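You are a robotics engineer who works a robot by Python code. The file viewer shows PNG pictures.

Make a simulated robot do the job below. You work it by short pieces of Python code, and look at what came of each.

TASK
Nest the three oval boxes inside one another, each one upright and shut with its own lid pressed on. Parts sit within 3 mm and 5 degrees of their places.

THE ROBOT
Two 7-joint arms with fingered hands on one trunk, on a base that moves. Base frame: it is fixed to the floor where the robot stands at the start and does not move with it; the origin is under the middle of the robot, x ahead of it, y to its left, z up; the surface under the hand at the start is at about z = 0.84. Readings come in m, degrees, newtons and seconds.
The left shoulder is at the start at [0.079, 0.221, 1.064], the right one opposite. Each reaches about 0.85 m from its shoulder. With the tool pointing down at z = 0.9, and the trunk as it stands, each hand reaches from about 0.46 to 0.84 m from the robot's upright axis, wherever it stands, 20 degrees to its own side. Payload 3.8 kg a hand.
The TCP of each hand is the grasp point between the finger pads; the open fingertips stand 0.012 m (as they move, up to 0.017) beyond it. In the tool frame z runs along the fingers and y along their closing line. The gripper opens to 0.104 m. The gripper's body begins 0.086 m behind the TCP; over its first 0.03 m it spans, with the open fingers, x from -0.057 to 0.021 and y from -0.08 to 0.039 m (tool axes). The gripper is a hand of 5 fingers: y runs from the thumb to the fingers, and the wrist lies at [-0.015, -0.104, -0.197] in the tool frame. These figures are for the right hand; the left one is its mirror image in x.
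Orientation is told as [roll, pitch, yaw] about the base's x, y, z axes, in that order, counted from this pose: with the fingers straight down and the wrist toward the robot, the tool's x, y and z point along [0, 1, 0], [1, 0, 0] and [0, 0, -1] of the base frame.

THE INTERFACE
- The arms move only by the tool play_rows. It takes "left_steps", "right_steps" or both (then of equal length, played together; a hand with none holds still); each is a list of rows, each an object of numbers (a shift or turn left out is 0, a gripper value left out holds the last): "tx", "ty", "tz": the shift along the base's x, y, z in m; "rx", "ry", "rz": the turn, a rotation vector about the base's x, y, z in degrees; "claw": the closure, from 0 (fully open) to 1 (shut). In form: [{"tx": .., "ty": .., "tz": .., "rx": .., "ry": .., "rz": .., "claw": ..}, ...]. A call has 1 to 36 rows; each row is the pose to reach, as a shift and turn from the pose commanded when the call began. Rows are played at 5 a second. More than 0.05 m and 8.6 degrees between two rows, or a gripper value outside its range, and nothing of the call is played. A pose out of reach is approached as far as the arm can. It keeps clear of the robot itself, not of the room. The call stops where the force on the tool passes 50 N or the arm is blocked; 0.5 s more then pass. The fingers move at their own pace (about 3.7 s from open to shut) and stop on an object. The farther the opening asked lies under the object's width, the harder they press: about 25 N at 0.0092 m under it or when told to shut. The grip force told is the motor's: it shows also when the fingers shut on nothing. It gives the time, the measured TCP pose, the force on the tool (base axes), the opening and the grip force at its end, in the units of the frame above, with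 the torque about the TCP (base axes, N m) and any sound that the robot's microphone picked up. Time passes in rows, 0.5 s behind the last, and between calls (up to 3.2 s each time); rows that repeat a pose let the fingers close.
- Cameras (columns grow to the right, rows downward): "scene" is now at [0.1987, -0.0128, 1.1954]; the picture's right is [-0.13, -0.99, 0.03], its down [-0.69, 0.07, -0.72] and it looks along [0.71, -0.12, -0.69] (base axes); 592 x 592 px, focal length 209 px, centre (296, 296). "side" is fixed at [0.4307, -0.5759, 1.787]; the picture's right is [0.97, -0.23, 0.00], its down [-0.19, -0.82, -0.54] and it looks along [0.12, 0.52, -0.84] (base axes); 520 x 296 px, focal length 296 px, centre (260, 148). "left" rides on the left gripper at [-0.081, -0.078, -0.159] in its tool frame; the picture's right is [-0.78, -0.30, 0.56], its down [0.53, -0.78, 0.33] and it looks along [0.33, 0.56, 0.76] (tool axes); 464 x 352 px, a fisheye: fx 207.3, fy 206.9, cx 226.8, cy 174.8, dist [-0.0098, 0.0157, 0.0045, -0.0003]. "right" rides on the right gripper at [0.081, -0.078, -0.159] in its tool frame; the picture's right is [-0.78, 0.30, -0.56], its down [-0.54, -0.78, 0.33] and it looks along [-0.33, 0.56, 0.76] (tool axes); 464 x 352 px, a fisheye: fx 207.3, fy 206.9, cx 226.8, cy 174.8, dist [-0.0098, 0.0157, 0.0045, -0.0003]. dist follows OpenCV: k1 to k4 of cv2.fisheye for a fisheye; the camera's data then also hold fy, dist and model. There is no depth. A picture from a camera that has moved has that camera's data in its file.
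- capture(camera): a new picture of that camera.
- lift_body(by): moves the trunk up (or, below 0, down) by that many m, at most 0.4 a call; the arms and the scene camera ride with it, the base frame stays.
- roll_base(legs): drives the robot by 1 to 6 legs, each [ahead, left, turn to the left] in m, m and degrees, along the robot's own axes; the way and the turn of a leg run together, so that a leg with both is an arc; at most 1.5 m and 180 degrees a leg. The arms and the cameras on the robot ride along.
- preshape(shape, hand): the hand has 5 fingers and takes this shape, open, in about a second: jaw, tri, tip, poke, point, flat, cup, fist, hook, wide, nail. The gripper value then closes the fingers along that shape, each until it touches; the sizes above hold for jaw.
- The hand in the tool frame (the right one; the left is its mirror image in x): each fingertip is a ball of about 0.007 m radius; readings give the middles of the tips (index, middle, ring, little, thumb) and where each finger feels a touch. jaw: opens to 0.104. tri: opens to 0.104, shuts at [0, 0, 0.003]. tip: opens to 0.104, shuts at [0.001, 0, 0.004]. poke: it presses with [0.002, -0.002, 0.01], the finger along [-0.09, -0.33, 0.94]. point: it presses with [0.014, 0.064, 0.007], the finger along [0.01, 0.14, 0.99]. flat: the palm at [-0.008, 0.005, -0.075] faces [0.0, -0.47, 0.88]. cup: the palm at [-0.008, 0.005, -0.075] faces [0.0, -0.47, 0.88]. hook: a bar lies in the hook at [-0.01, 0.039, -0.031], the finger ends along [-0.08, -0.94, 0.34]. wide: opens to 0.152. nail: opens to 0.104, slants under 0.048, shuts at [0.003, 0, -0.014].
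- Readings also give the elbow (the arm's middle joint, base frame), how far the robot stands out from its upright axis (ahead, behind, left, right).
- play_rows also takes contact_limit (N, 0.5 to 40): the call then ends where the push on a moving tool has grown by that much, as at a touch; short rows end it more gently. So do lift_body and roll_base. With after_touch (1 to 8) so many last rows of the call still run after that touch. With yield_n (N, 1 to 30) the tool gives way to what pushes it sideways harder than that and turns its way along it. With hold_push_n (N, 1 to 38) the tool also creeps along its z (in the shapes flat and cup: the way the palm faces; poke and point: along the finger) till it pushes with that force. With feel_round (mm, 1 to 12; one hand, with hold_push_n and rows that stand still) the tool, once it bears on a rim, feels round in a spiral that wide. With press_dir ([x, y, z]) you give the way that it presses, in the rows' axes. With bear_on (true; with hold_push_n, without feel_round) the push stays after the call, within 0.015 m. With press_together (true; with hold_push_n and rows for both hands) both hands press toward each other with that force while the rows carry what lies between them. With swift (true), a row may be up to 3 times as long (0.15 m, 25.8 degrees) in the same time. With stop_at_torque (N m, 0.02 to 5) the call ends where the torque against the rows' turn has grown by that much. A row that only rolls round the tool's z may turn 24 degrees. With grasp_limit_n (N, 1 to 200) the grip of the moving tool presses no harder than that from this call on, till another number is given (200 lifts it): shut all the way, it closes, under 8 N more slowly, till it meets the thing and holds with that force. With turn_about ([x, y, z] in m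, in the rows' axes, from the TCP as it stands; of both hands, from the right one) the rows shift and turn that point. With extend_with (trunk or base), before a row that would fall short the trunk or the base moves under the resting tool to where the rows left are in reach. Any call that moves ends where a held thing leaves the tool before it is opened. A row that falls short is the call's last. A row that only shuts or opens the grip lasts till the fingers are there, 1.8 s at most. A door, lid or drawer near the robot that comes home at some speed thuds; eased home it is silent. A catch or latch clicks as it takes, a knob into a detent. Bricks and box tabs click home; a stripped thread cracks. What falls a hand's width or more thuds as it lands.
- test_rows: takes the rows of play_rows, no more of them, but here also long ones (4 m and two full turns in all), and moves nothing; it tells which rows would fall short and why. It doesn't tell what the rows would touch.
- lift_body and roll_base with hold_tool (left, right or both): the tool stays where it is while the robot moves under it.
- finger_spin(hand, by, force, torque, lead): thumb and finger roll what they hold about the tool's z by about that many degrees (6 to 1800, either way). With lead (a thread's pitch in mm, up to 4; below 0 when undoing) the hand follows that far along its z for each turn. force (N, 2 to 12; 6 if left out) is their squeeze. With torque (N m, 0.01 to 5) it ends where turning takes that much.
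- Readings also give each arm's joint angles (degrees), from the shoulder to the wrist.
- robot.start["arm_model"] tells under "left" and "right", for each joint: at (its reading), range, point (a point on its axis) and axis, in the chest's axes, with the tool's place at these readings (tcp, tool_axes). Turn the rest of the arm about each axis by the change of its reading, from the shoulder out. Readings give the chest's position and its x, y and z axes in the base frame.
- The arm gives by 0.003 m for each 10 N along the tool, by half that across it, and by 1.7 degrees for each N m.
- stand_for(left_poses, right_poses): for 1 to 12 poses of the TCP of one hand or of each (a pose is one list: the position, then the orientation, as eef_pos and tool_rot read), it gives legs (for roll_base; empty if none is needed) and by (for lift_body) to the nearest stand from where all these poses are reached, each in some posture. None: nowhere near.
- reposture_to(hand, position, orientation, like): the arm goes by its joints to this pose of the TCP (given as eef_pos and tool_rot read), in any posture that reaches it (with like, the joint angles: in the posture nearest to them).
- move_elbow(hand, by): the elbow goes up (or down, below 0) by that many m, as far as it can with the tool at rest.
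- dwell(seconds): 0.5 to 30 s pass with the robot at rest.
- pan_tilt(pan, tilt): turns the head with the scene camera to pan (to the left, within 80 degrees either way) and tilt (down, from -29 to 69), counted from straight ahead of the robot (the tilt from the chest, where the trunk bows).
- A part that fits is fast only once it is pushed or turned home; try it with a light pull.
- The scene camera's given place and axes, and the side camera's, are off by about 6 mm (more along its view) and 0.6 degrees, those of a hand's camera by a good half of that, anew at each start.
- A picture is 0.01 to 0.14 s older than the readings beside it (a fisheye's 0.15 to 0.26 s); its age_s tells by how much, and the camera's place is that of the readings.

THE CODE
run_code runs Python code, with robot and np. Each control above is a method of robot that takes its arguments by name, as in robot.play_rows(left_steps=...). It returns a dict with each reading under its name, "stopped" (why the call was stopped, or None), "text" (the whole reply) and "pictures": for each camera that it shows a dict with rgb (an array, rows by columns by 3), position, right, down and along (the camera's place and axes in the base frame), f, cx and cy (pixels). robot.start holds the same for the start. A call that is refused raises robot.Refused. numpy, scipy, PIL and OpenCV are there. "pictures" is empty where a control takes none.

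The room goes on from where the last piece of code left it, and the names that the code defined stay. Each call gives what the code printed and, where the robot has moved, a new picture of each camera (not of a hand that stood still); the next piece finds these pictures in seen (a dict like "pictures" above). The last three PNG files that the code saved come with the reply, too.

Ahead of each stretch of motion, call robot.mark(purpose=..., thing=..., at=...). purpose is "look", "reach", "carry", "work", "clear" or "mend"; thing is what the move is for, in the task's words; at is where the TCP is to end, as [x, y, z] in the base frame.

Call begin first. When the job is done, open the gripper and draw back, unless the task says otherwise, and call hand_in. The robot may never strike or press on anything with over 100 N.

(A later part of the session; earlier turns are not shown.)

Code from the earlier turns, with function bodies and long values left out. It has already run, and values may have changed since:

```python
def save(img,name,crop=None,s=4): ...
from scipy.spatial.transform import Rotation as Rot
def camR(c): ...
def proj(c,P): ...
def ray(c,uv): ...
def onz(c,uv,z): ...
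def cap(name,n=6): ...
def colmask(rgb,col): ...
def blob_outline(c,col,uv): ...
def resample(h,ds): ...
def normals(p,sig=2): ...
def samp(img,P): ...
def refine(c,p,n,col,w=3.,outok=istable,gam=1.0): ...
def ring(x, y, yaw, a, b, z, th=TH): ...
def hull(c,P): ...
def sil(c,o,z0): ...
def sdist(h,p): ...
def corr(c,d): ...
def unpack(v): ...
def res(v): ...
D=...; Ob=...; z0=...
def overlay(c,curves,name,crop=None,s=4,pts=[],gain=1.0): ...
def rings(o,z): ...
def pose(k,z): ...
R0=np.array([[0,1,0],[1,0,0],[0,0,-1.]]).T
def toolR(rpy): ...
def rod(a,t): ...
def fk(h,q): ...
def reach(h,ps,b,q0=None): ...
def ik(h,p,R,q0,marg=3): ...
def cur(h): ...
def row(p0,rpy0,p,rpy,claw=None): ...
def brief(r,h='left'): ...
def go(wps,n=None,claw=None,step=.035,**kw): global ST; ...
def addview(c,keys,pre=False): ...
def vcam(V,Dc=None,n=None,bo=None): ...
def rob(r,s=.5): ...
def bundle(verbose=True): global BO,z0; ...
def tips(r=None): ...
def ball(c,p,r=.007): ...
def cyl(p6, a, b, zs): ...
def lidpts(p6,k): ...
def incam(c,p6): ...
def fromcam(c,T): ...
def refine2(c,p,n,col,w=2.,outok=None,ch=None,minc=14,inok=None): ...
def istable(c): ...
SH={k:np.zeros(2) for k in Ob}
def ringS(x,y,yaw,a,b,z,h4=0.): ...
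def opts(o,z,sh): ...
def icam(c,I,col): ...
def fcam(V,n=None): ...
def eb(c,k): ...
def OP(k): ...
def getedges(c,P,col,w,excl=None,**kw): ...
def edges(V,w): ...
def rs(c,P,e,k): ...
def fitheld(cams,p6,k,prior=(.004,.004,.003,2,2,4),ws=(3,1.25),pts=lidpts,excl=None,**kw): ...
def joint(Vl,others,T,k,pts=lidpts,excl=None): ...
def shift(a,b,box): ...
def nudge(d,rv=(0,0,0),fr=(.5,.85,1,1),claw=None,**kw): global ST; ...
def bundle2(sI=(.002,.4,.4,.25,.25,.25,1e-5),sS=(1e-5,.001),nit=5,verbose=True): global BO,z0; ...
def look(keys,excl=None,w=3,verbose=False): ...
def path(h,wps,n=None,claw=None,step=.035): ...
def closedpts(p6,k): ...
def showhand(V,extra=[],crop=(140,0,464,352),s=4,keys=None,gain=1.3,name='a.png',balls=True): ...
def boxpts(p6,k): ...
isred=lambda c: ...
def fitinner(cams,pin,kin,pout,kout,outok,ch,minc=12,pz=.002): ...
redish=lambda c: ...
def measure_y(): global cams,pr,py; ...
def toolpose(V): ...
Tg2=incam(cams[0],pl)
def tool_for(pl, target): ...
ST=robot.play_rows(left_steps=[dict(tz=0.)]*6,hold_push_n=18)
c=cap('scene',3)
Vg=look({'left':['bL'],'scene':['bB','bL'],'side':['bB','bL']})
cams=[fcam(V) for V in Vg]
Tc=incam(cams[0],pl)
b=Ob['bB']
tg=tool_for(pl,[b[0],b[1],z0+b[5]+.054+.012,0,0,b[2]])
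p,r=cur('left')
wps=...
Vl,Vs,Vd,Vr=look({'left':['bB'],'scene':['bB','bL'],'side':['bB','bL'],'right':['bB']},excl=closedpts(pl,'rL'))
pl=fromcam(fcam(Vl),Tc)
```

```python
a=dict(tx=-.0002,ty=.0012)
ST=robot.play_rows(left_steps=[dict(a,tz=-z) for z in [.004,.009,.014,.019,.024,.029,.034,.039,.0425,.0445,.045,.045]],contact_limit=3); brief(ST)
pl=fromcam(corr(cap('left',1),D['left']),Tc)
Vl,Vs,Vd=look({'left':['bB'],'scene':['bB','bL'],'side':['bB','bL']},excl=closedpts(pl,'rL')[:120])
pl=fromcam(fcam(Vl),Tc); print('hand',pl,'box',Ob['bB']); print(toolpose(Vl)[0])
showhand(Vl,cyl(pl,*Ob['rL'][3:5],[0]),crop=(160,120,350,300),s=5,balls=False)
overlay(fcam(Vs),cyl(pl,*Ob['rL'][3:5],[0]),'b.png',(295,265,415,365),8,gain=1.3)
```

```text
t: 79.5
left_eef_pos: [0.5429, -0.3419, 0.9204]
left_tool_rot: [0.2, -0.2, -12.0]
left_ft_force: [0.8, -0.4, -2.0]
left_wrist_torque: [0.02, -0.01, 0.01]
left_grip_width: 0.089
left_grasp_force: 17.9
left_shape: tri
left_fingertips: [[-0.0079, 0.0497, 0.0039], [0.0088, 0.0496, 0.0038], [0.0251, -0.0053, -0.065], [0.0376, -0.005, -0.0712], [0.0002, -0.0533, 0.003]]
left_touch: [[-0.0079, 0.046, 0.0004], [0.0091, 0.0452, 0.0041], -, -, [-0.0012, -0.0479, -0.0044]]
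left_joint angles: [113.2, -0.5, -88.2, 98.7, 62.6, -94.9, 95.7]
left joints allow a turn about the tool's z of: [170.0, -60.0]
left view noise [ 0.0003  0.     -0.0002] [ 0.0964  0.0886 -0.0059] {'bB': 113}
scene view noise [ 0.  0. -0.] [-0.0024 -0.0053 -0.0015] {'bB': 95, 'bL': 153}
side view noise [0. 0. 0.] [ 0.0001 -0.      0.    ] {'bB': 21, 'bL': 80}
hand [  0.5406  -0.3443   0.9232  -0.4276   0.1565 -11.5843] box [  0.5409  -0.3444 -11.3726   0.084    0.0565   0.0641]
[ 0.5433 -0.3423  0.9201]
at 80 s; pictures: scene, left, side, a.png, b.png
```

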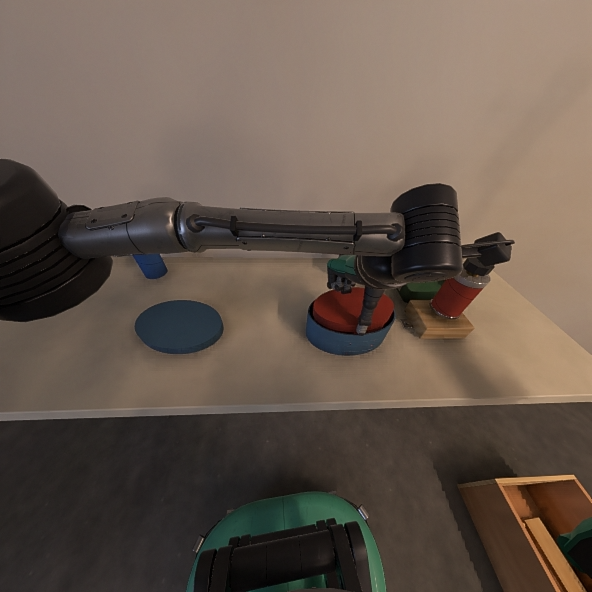

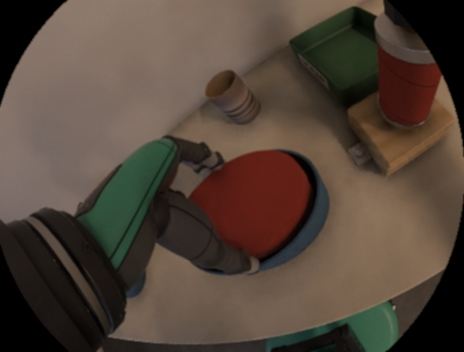

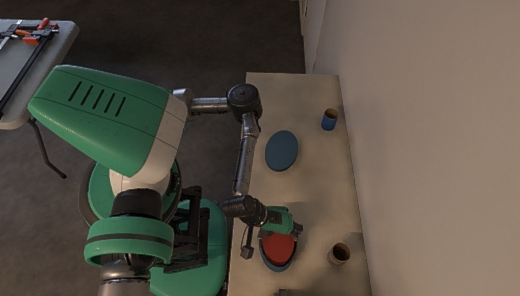

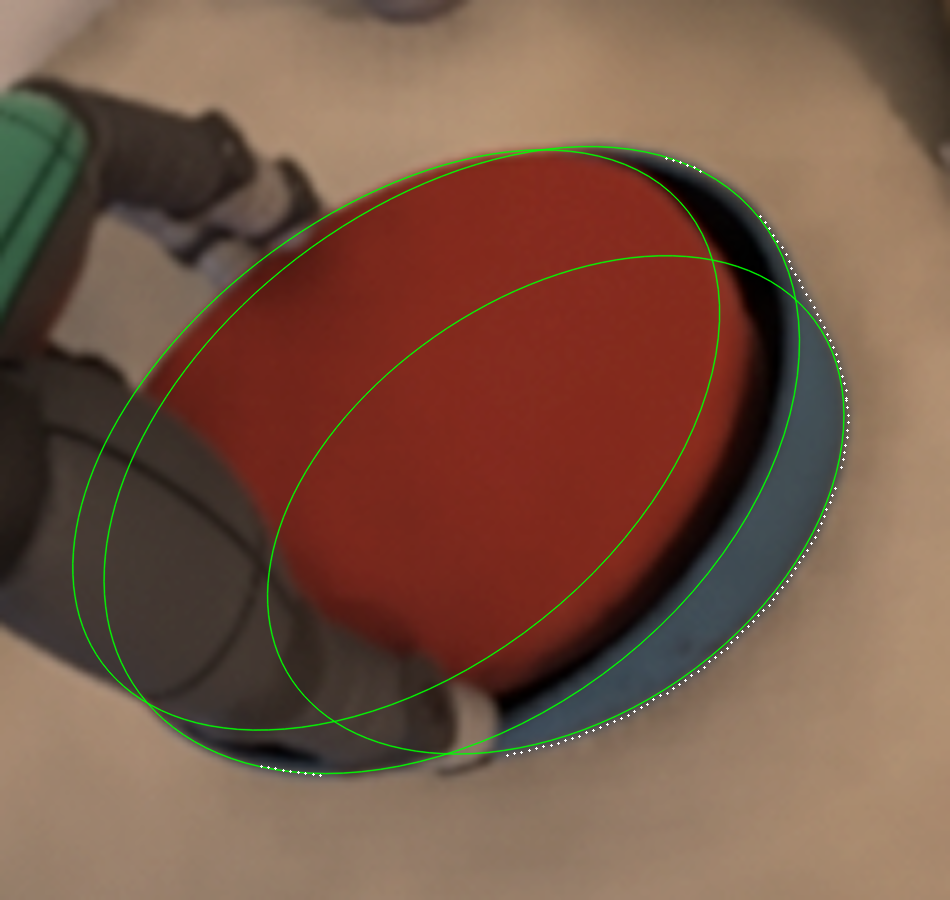

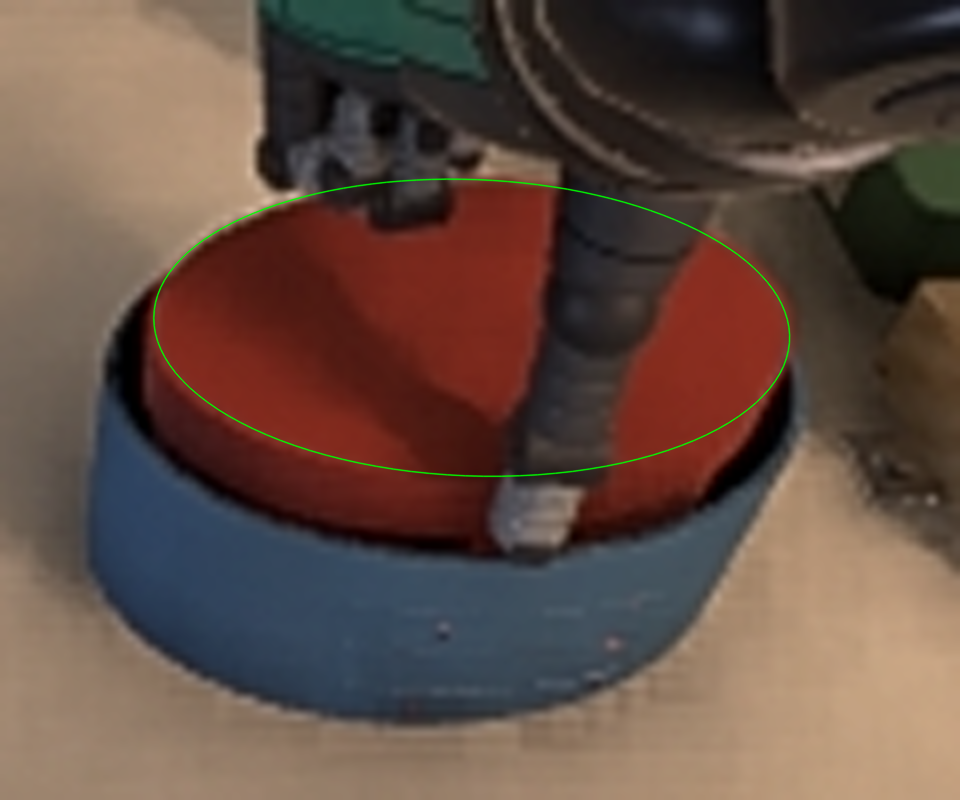

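```python
a=dict(tx=-.0007,ty=-.0003,tz=-.0012)
ST=robot.play_rows(left_steps=[a,a,dict(a,claw=0.)]); brief(ST)
def nolook(names=('left','scene','side')):
    out=[]
    for cn in names:
        V=dict(c=cap(cn,4),keys=[],pre=False,n=np.zeros(6),e={},p=ST['left_eef_pos'],r=ST['left_tool_rot']); out.append(V)
    return out
dark=lambda c:(c[...,0]<30)|(c[...,2]>c[...,0])
def measure_r(crop=(160,120,350,300)):
    global pb,prd,cams
    cams=[fcam(V) for V in nolook()]
    pb0,E=fitheld(cams[1:],np.r_[pb[:2],z0+Ob['bB'][5],0,0,pb[5]],'bB',prior=(.01,.01,.0001,.05,.05,10),ws=(4,1.25),pts=boxpts)
    p0,E0=fitinner(cams[1:],np.r_[prd[:2],.9005,0,0,prd[5]],'rL',pb0,'bB',dark,lambda q:q[:,0],pz=.001)
    pb,E=fitheld(cams[:1],pb0,'bB',prior=(.003,.003,.0007,.15,.15,.5),ws=(4,1.25),pts=boxpts)
    prd,E2=fitinner(cams[:1],np.r_[p0[:2],pb[2]+p0[2]-pb0[2],0,0,p0[5]],'rL',pb,'bB',dark,lambda q:q[:,0],pz=.0005)
    overlay(cams[0],cyl(pb,*Ob['bB'][3:5],[0])+cyl(prd,*Ob['rL'][3:5],[0]),'a.png',crop,5,pts=[E[0],E2[0]],gain=1.3)
    overlay(cams[1],cyl(pb0,*Ob['bB'][3:5],[0])+cyl(p0,*Ob['rL'][3:5],[0]),'b.png',(295,265,415,365),8,pts=[E0[0]],gain=1.3)
b=Ob['bB']; pb=np.r_[b[:2],z0+b[5],0,0,b[2]]; prd=pb.copy(); measure_r()
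```

```text
t: 81.4
left_eef_pos: [0.5416, -0.3429, 0.9171]
left_tool_rot: [0.7, -0.1, -11.9]
left_ft_force: [0.1, 0.2, 0.1]
left_mean force: [-0.16, -0.05, -0.51]
left_wrist_torque: [-0.01, 0.0, 0.01]
left_grip_width: 0.1025
left_grasp_force: 0.0
left_shape: tri
left_fingertips: [[-0.0091, 0.0583, 0.0028], [0.0083, 0.0594, 0.0033], [0.0251, -0.006, -0.0574], [0.0367, -0.0076, -0.0627], [-0.0007, -0.0599, 0.002]]
left_joint angles: [113.2, -1.0, -88.5, 98.3, 62.5, -95.1, 95.6]
left joints allow a turn about the tool's z of: [170.0, -60.0]
fit [  0.5421  -0.3443   0.9037   0.0056   0.0002 -11.6837] sd [0.0002 0.0002 0.0001 0.0497 0.0498 0.3364] [('scene', 142, 0.12), ('side', 19, 0.05)]
inner [  0.5413  -0.3439   0.9009  -0.0149  -0.     -10.6791] bias 0.08 sd [0.0005 0.0005 0.0007 0.544 ] [('scene', 83, 0.1), ('side', 8, 0.14)]
  offset (short,long,z) mm [-0.8791  0.2069 -2.7823] yaw 1.0046501831593524
fit [  0.5418  -0.3435   0.9044   0.2039  -0.1366 -11.517 ] sd [0.0001 0.0001 0.0002 0.1325 0.1283 0.1525] [('left', 213, 0.1)]
inner [  0.5411  -0.344    0.9018  -0.0036  -0.014  -10.1319] bias 0.03 sd [0.0002 0.0001 0.0005 0.2021] [('left', 190, 0.04)]
  offset (short,long,z) mm [-0.6381 -0.5631 -2.5888] yaw 1.3850425768971117
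at 81 s; pictures: scene, left, side, a.png, b.png
```

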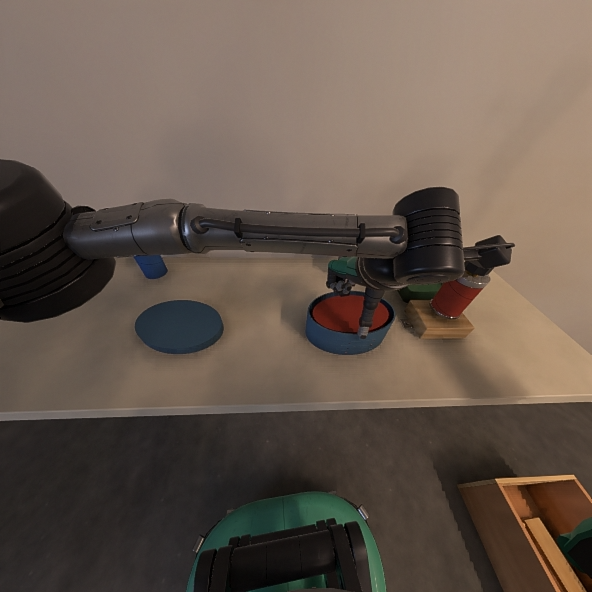

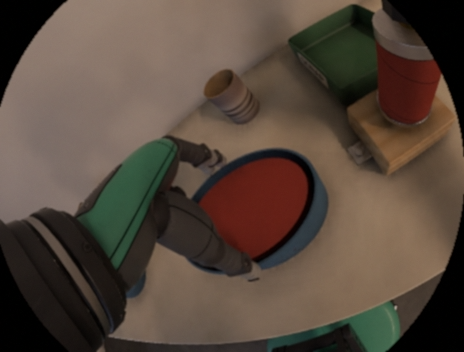

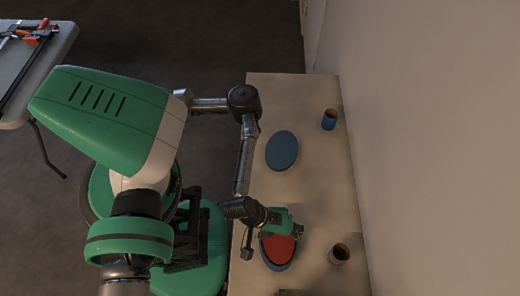

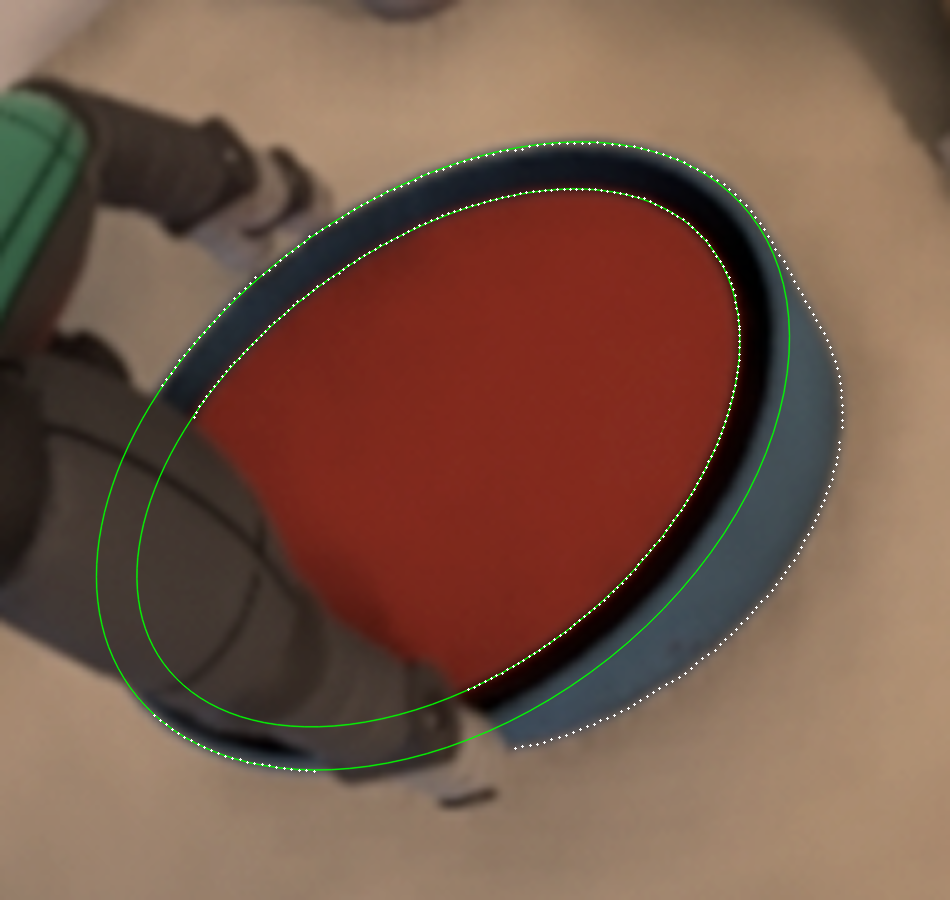

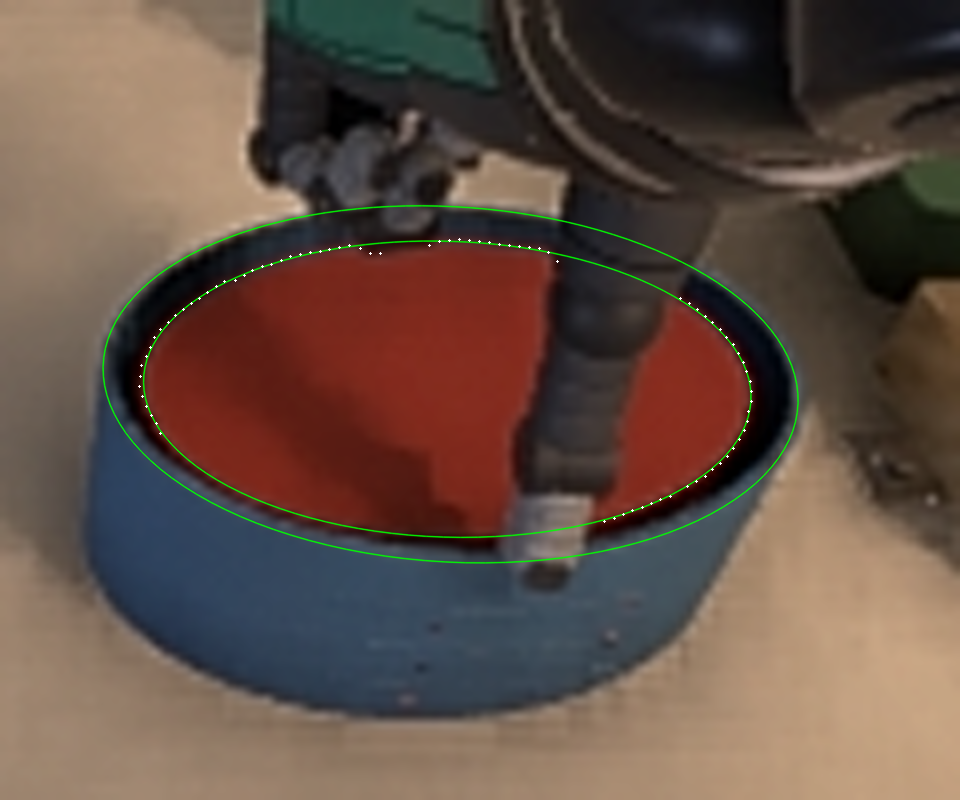

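```python
o=Ob['bL']; robot.mark(purpose='reach',thing='lid of the large blue box',at=[float(o[0]),float(o[1]),.848])
p,r=cur('left')
go([[p[0]+.002,p[1]+.008,.94,0,0,r[2]],[.605,-.15,.945,0,0,-22],[o[0],o[1]-.008,.90,0,0,o[2]],[o[0]+.001,o[1]+.001,.882,0,0,o[2]]])
ST=robot.preshape(shape='wide',hand='left'); brief(ST)
Ob['bB2']=np.r_[.542,-.3443,-11.6,Ob['bB'][3:]]; SH['bB2']=SH['bB'].copy()
Vl,Vs,Vd,Vr=look({'left':['bL','bB2'],'scene':['bB2','bL'],'side':['bB2','bL'],'right':['bB2']})
tp,tR=toolpose(Vl); o=Ob['bL']; print('tool',tp,Rot.from_matrix(tR@R0.T).as_euler('xyz',degrees=True),'lid',o,'in tool',(np.r_[o[:2],z0+o[5]]-tp)@tR); print(Ob['bB2'],SH['bB2'])
b=Ob['bB2']; pb=np.r_[b[:2],z0+b[5],0,0,b[2]]
p0,E0=fitinner([fcam(V) for V in (Vs,Vd,Vr)],np.r_[prd[:2],.9005,0,0,prd[5]],'rL',pb,'bB',dark,lambda q:q[:,0],pz=.001)
save(Vl['c']['rgb'],'a.png',(140,110,360,320),5)
```

```text
t: 84.7
left_eef_pos: [0.6466, -0.0161, 0.8831]
left_tool_rot: [-0.3, -0.2, -29.3]
left_ft_force: [-0.2, -0.4, -0.1]
left_wrist_torque: [-0.01, 0.0, 0.0]
left_grip_width: 0.1025
left_grasp_force: 0.1
left_shape: tri
left_fingertips: [[-0.0091, 0.0583, 0.0028], [0.0083, 0.0594, 0.0033], [0.025, -0.0069, -0.0555], [0.0361, -0.0081, -0.0612], [-0.0007, -0.0599, 0.002]]
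left_joint angles: [101.8, 72.4, -84.7, 129.3, 67.5, -63.8, 42.8]
left joints allow a turn about the tool's z of: [200.0, -130.0]
t: 85.6
left_eef_pos: [0.6467, -0.0162, 0.8832]
left_tool_rot: [-0.3, -0.2, -29.3]
left_ft_force: [0.2, 0.4, -0.7]
left_wrist_torque: [-0.01, -0.02, -0.05]
left_grip_width: 0.1505
left_grasp_force: 0.1
left_shape: wide
left_fingertips: [[-0.0058, 0.0816, -0.0146], [0.0114, 0.0826, -0.0128], [0.0289, 0.0754, -0.0118], [0.0471, 0.0694, -0.0285], [-0.0024, -0.0827, -0.0147]]
left_joint angles: [101.8, 72.4, -84.7, 129.2, 67.5, -63.9, 42.8]
left view noise [-0.0002 -0.0003 -0.0003] [ 0.059   0.1147 -0.1119] {'bL': 210, 'bB2': 49}
scene view noise [-0.  0. -0.] [-0.0094  0.0076  0.0301] {'bB2': 163, 'bL': 128}
side view noise [-0.  0. -0.] [ 0.0001 -0.0002 -0.    ] {'bB2': 20, 'bL': 50}
right view noise [-0.0002 -0.0001 -0.0001] [-0.1016 -0.0039 -0.0966] {'bB2': 58}
tool [ 0.6463 -0.0169  0.8827] [ -0.4687  -0.2223 -29.285 ] lid [  0.6452  -0.0166 -29.3932   0.0885   0.0605   0.0192] in tool [-0.0001 -0.0012  0.0239]
[  0.5419  -0.3442 -11.6912   0.0837   0.056    0.0644] [-0.     -0.0012]
inner [  0.542   -0.3444   0.9004  -0.0474  -0.0003 -10.7142] bias 0.01 sd [0.0002 0.0002 0.0003 0.318 ] [('scene', 113, 0.09), ('side', 16, 0.1), ('right', 82, 0.08)]
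  offset (short,long,z) mm [ 0.0861 -0.261  -3.569 ] yaw 0.9770684062904778
at 86 s; pictures: scene, left, side, a.png
```

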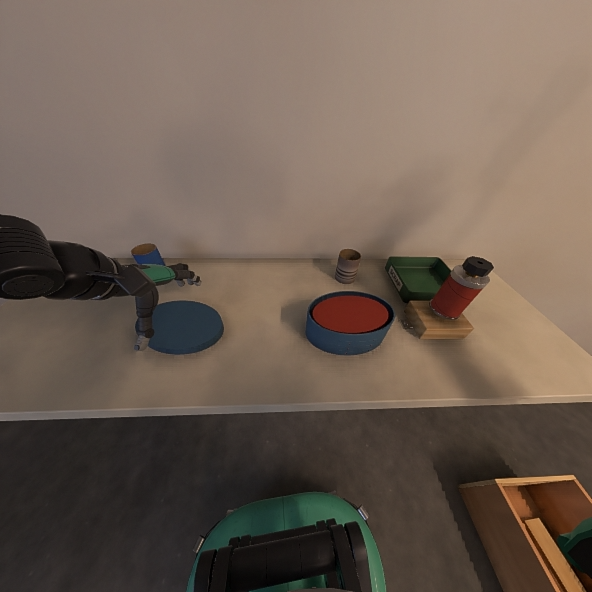

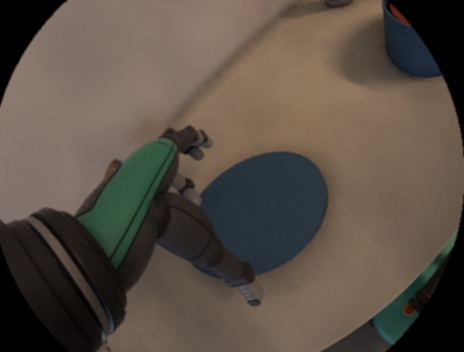

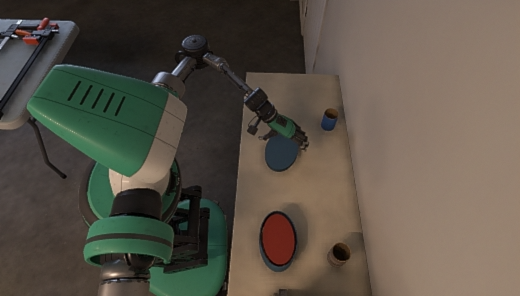

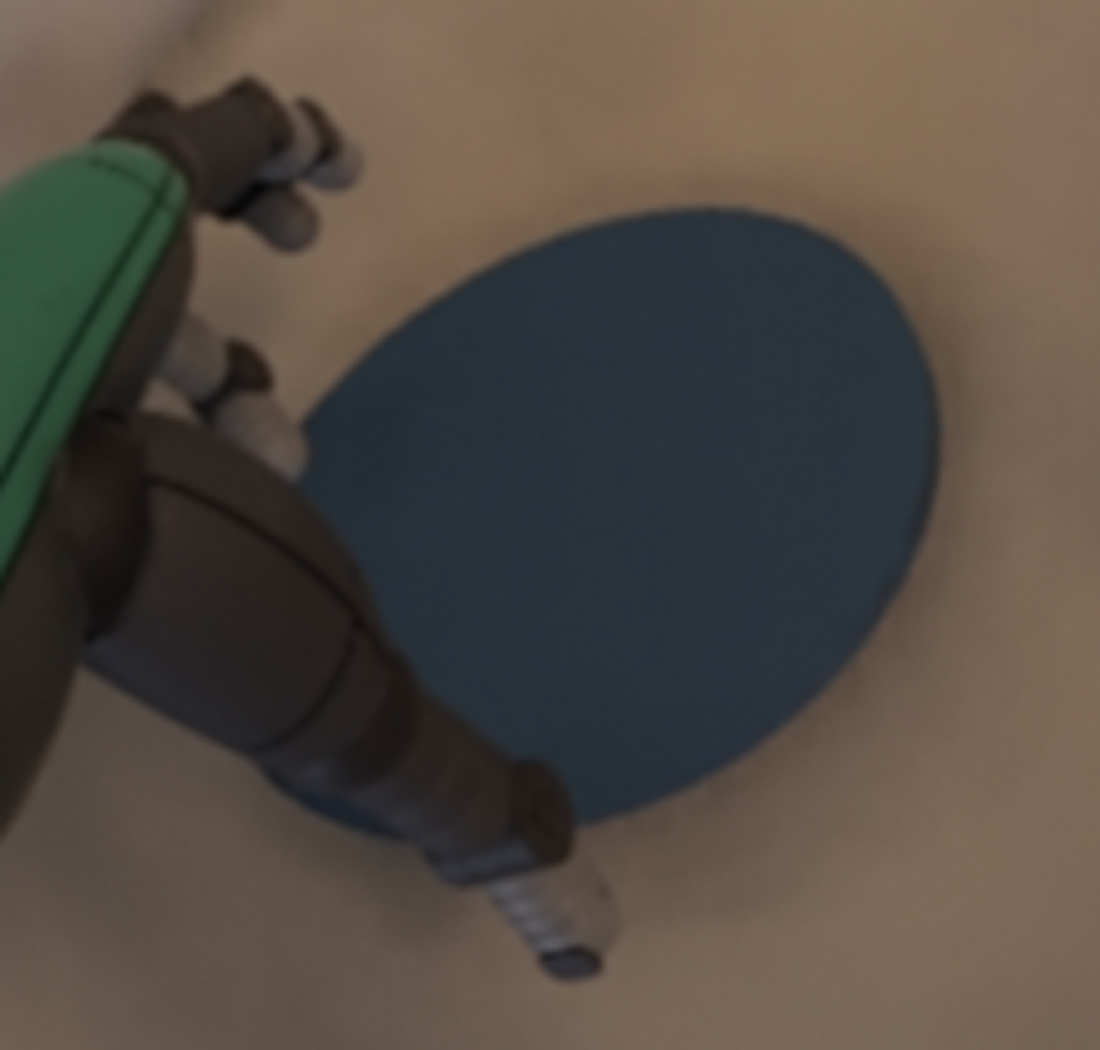

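```python
nudge([-.001,.0004,-.027],[.5,0,0],fr=(.3,.7,.95,1),claw=.11)
print(tips())
c=cap('scene',3); save(c['rgb'],'b.png',(100,260,240,380),7)
```

```text
t: 86.9
left_eef_pos: [0.6446, -0.0152, 0.857]
left_tool_rot: [0.2, 0.0, -29.3]
left_ft_force: [0.1, 0.3, -0.1]
left_wrist_torque: [-0.01, -0.01, -0.01]
left_grip_width: 0.1366
left_grasp_force: 11.1
left_shape: wide
left_fingertips: [[-0.006, 0.0715, -0.0061], [0.0116, 0.0727, -0.0051], [0.0274, 0.0753, -0.0095], [0.0427, 0.0711, -0.0302], [-0.001, -0.0715, -0.0054]]
left_joint angles: [98.6, 72.7, -86.4, 130.0, 62.7, -61.6, 44.4]
left joints allow a turn about the tool's z of: [200.0, -130.0]
[[ 0.704  -0.0554  0.8631]
 [ 0.7137 -0.0407  0.8621]
 [ 0.7237 -0.0282  0.8666]
 [ 0.7274 -0.0128  0.8873]
 [ 0.5817  0.0189  0.8624]]
at 87 s; pictures: scene, left, side, b.png
```

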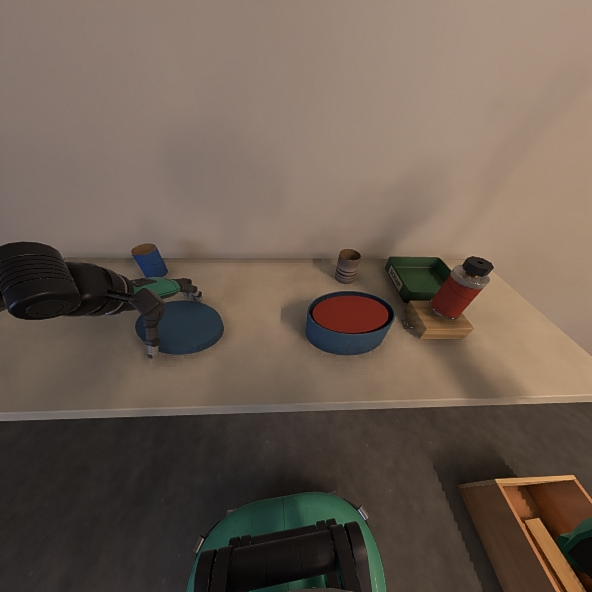

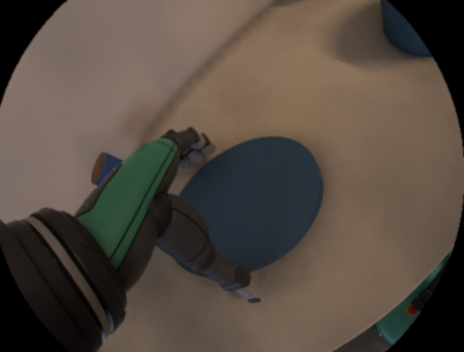

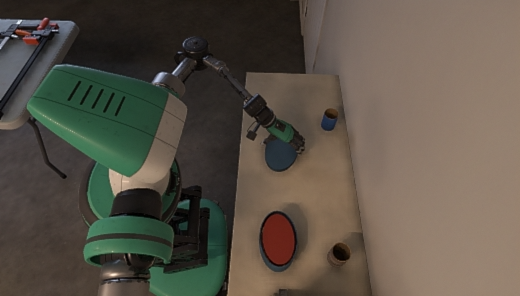

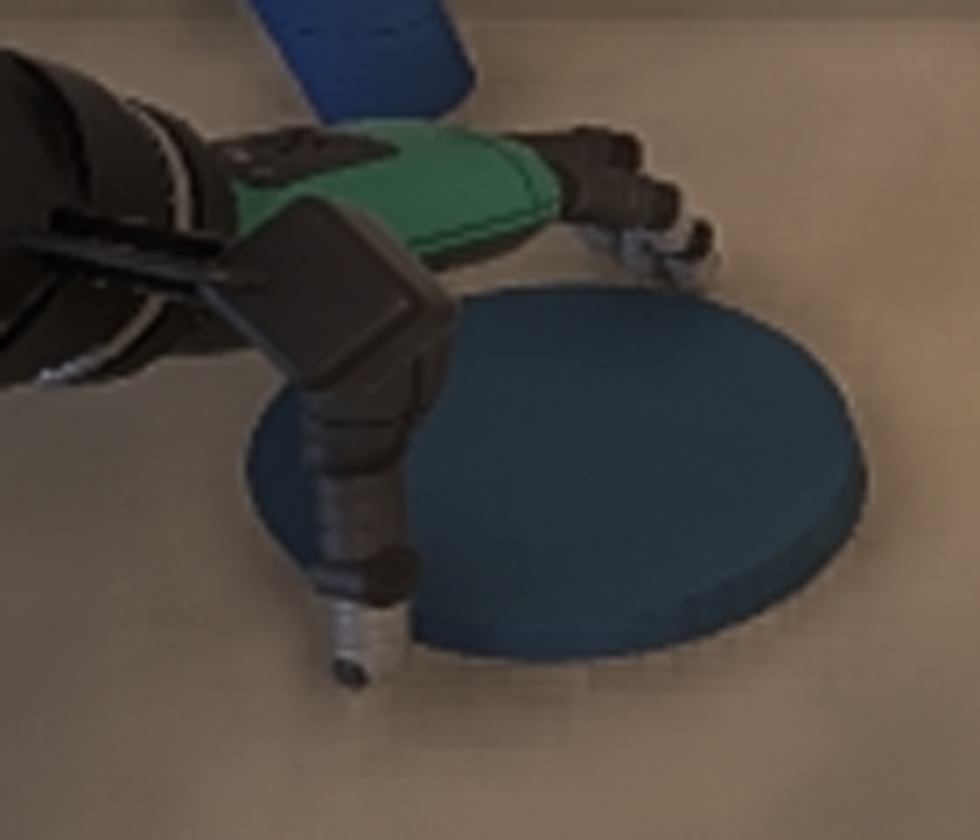

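```python
a=dict(tz=-.007)
ST=robot.play_rows(left_steps=[dict(tz=-.004),a,a,dict(a,claw=1.)],grasp_limit_n=15); brief(ST)
c=cap('scene',3); save(c['rgb'],'b.png',(100,260,240,380),7)
c=cap('left',3); save(c['rgb'],'a.png',(140,110,360,320),5)
```

```text
t: 89.3
left_eef_pos: [0.644, -0.0152, 0.8514]
left_tool_rot: [0.2, 0.2, -29.4]
left_ft_force: [-0.3, 1.6, 3.4]
left_mean force: [-0.07, 0.3, 1.26]
left_wrist_torque: [0.0, 0.07, -0.01]
left_grip_width: 0.1153
left_grasp_force: 14.6
left_shape: wide
left_fingertips: [[-0.0069, 0.0666, -0.0018], [0.0111, 0.065, 0.0016], [0.0276, 0.0624, -0.0015], [0.0428, 0.0574, -0.0189], [-0.001, -0.0664, -0.0023]]
left_touch: [[-0.0058, 0.06, -0.0099], [0.0115, 0.0601, 0.0009], [0.0266, 0.0577, -0.0034], -, [-0.0005, -0.0605, -0.009]]
left_joint angles: [97.9, 72.5, -86.7, 129.7, 62.2, -61.3, 44.4]
left joints allow a turn about the tool's z of: [210.0, -130.0]
at 89 s; pictures: scene, left, side, b.png, a.png
```

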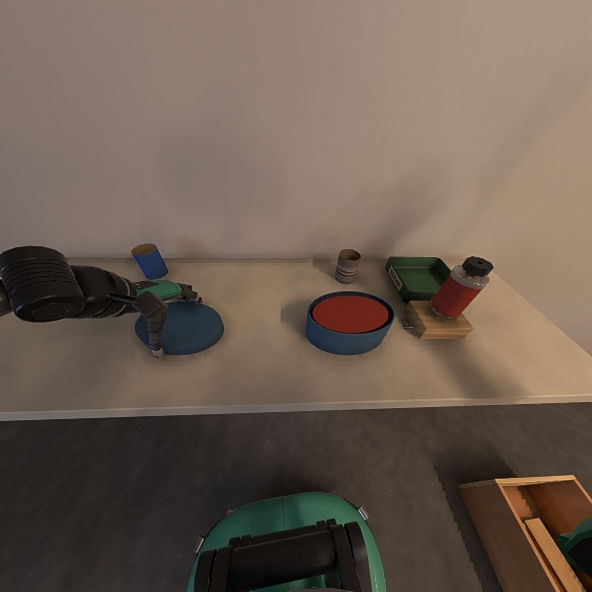

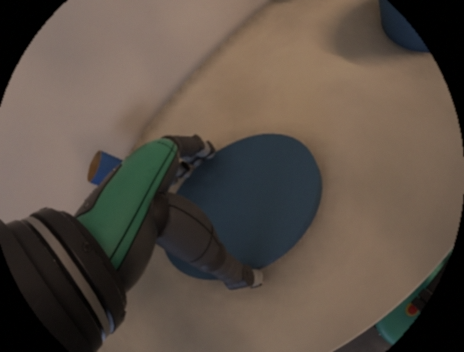

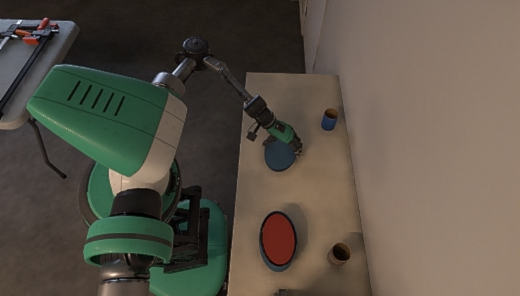

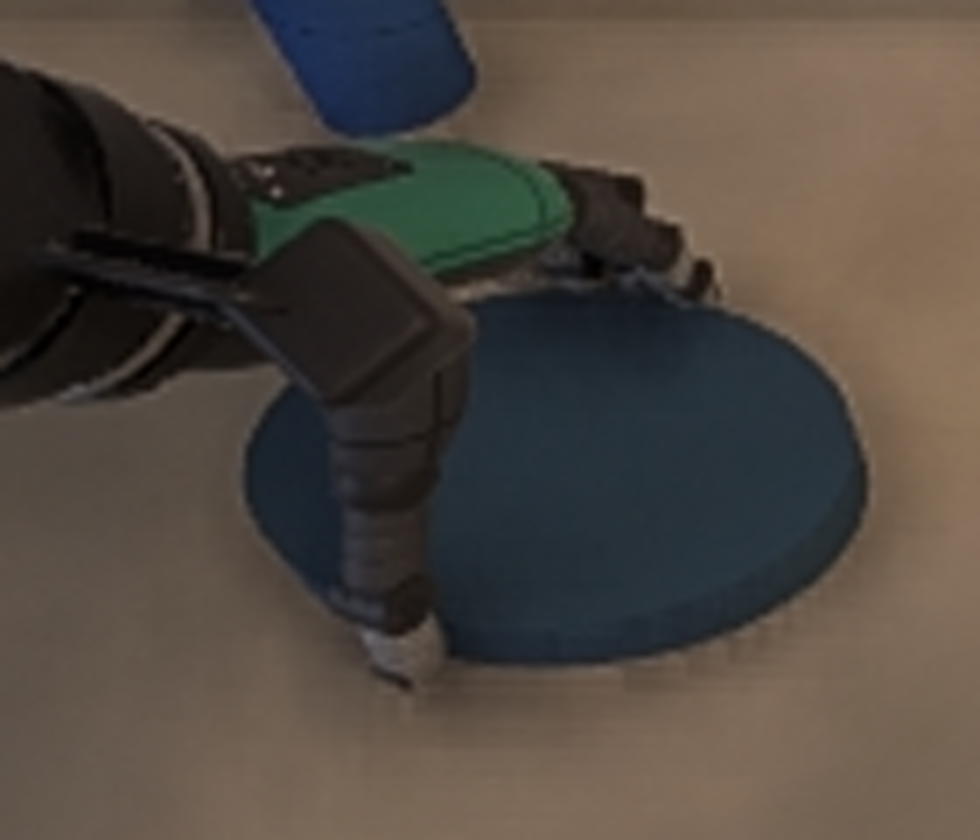

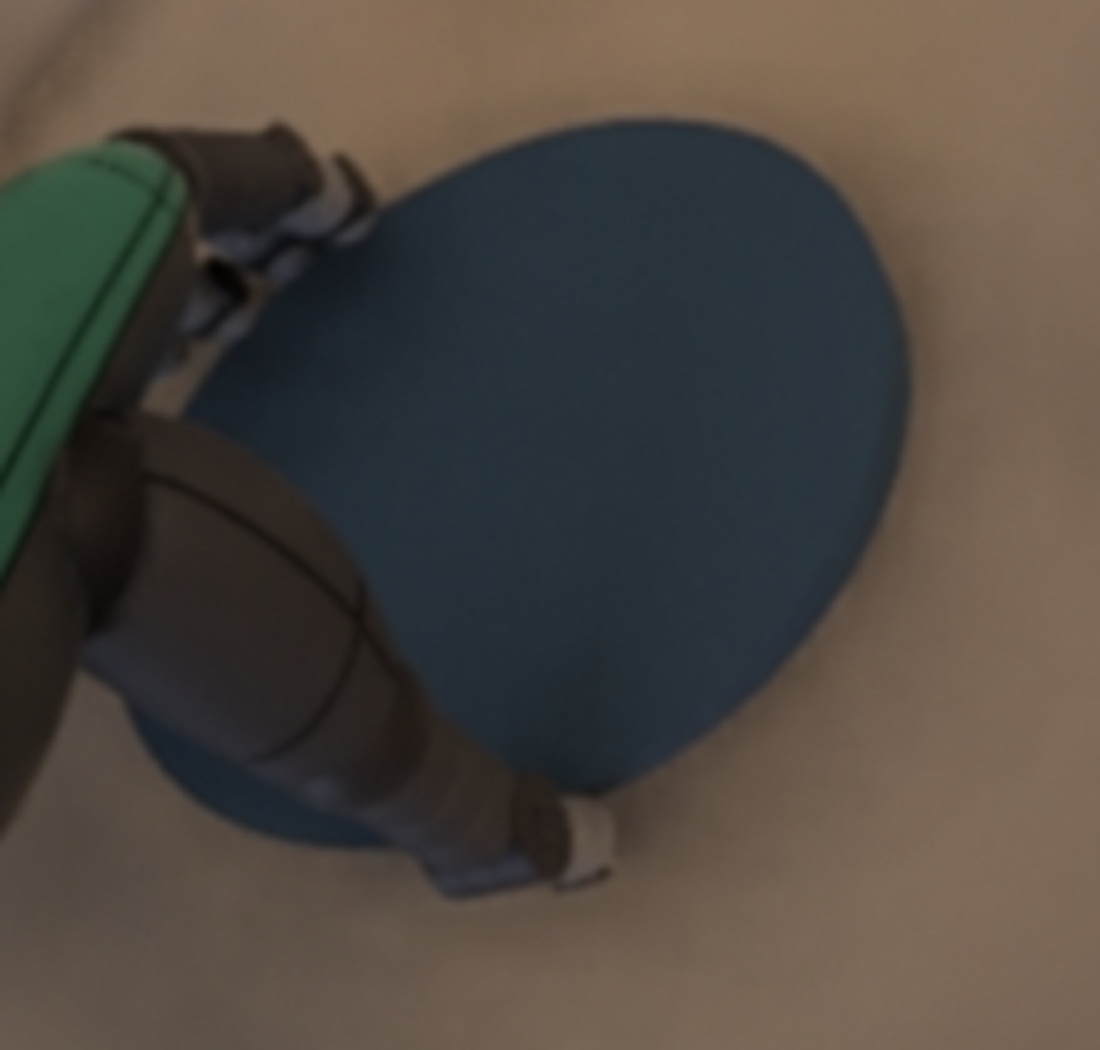

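```python
robot.mark(purpose='carry',thing='lid of the large blue box',at=[.542,-.344,.9])
cams=[fcam(V) for V in nolook()]; o=Ob['bL']
plg,E=fitheld(cams[:1],[o[0],o[1],z0+o[5],0,0,o[2]],'bL',prior=(.004,.004,.0015,.4,.4,4)); Tg=incam(cams[0],plg)
nudge([0,0,.018],fr=(.2,.55,1))
if ST['left_grasp_force']>10 and ST['left_grip_width']>.108 and not ST['stopped']:
    p,r=cur('left'); b=Ob['bB2']
    go([[p[0]-.006,p[1]-.02,.90,0,0,-27],[b[0]+.04,b[1]+.165,.935,0,0,-13]],step=.03)
    pl=fromcam(corr(cap('left',1),D['left']),Tg)
    Vl,Vs,Vd=look({'left':['bB2'],'scene':['bB2'],'side':['bB2']},excl=lidpts(pl,'bL')); cams=[fcam(V) for V in (Vl,Vs,Vd)]
    pl=fromcam(cams[0],Tg); print('pred',pl)
    _=fitheld(cams[:1],pl,'bL',prior=(.002,.002,.002,1.5,1.5,2),ws=(3,1.25))
    pl,E=fitheld(cams,pl,'bL',prior=(.002,.002,.002,1.5,1.5,2),ws=(3,1.25)); Tg2=incam(cams[0],pl); print(Ob['bB2'],SH['bB2'])
    showhand(Vl,cyl(pl,*o[3:5],[0,-o[5]]),crop=(140,50,464,320),s=4,balls=False)
```

```text
fit [  0.644   -0.0163   0.8604  -0.1067  -0.1104 -28.6418] sd [0.0001 0.0001 0.0003 0.2136 0.2849 0.2505] [('left', 225, 0.06)]
t: 90.4
left_eef_pos: [0.6461, -0.0161, 0.868]
left_tool_rot: [0.2, 0.0, -29.3]
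left_ft_force: [0.1, 0.7, -0.3]
left_wrist_torque: [0.02, 0.0, -0.02]
left_grip_width: 0.1163
left_grasp_force: 14.7
left_shape: wide
left_fingertips: [[-0.0058, 0.0658, -0.0021], [0.0111, 0.065, 0.0016], [0.0276, 0.0624, -0.0015], [0.0428, 0.0574, -0.0189], [0.0003, -0.0654, -0.0015]]
left_touch: [[-0.0073, 0.0612, -0.0095], [0.0102, 0.0598, 0.0009], [0.0275, 0.0577, -0.0039], -, [-0.0014, -0.0605, -0.0081]]
left_joint angles: [99.3, 72.5, -84.9, 129.8, 64.7, -63.1, 43.6]
left joints allow a turn about the tool's z of: [200.0, -130.0]
t: 92.9
left_eef_pos: [0.5815, -0.1777, 0.9357]
left_tool_rot: [0.3, 0.1, -13.3]
left_ft_force: [-0.2, -0.3, -1.0]
left_wrist_torque: [0.0, 0.0, 0.0]
left_grip_width: 0.1169
left_grasp_force: 15.0
left_shape: wide
left_fingertips: [[-0.0058, 0.0658, -0.0021], [0.0115, 0.0644, 0.0013], [0.0274, 0.0616, 0.0008], [0.0428, 0.0574, -0.0189], [-0.0012, -0.0657, -0.0023]]
left_touch: [[-0.0065, 0.06, -0.0092], [0.0102, 0.0585, 0.0012], [0.0263, 0.0568, -0.0036], -, [-0.0011, -0.0603, -0.0088]]
left_joint angles: [111.2, 33.7, -83.7, 124.8, 63.9, -93.4, 85.8]
left joints allow a turn about the tool's z of: [230.0, -130.0]
left view noise [ 0.0005  0.0008 -0.0004] [-0.2621 -0.1572  0.0298] {'bB2': 207}
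scene view noise [-0.     -0.0001 -0.    ] [-0.0227  0.0272  0.0161] {'bB2': 146}
side view noise [-0.  0. -0.] [-0. -0.  0.] {'bB2': 20}
pred [  0.5814  -0.1778   0.9437   0.1878  -0.0495 -12.1192]
fit [  0.5809  -0.1776   0.9436  -0.2612   0.3188 -12.7938] sd [0.0001 0.0002 0.0005 0.3713 0.5111 0.434 ] [('left', 203, 0.05)]
fit [  0.5809  -0.1778   0.9436  -0.1911   0.3403 -12.7706] sd [0.0001 0.0001 0.0002 0.2047 0.1857 0.1939] [('left', 203, 0.07), ('scene', 111, 0.56), ('side', 47, 0.29)]
[  0.5419  -0.3445 -11.6742   0.0842   0.0568   0.0637] [-0.     -0.0007]
at 93 s; pictures: scene, left, side, a.png
```

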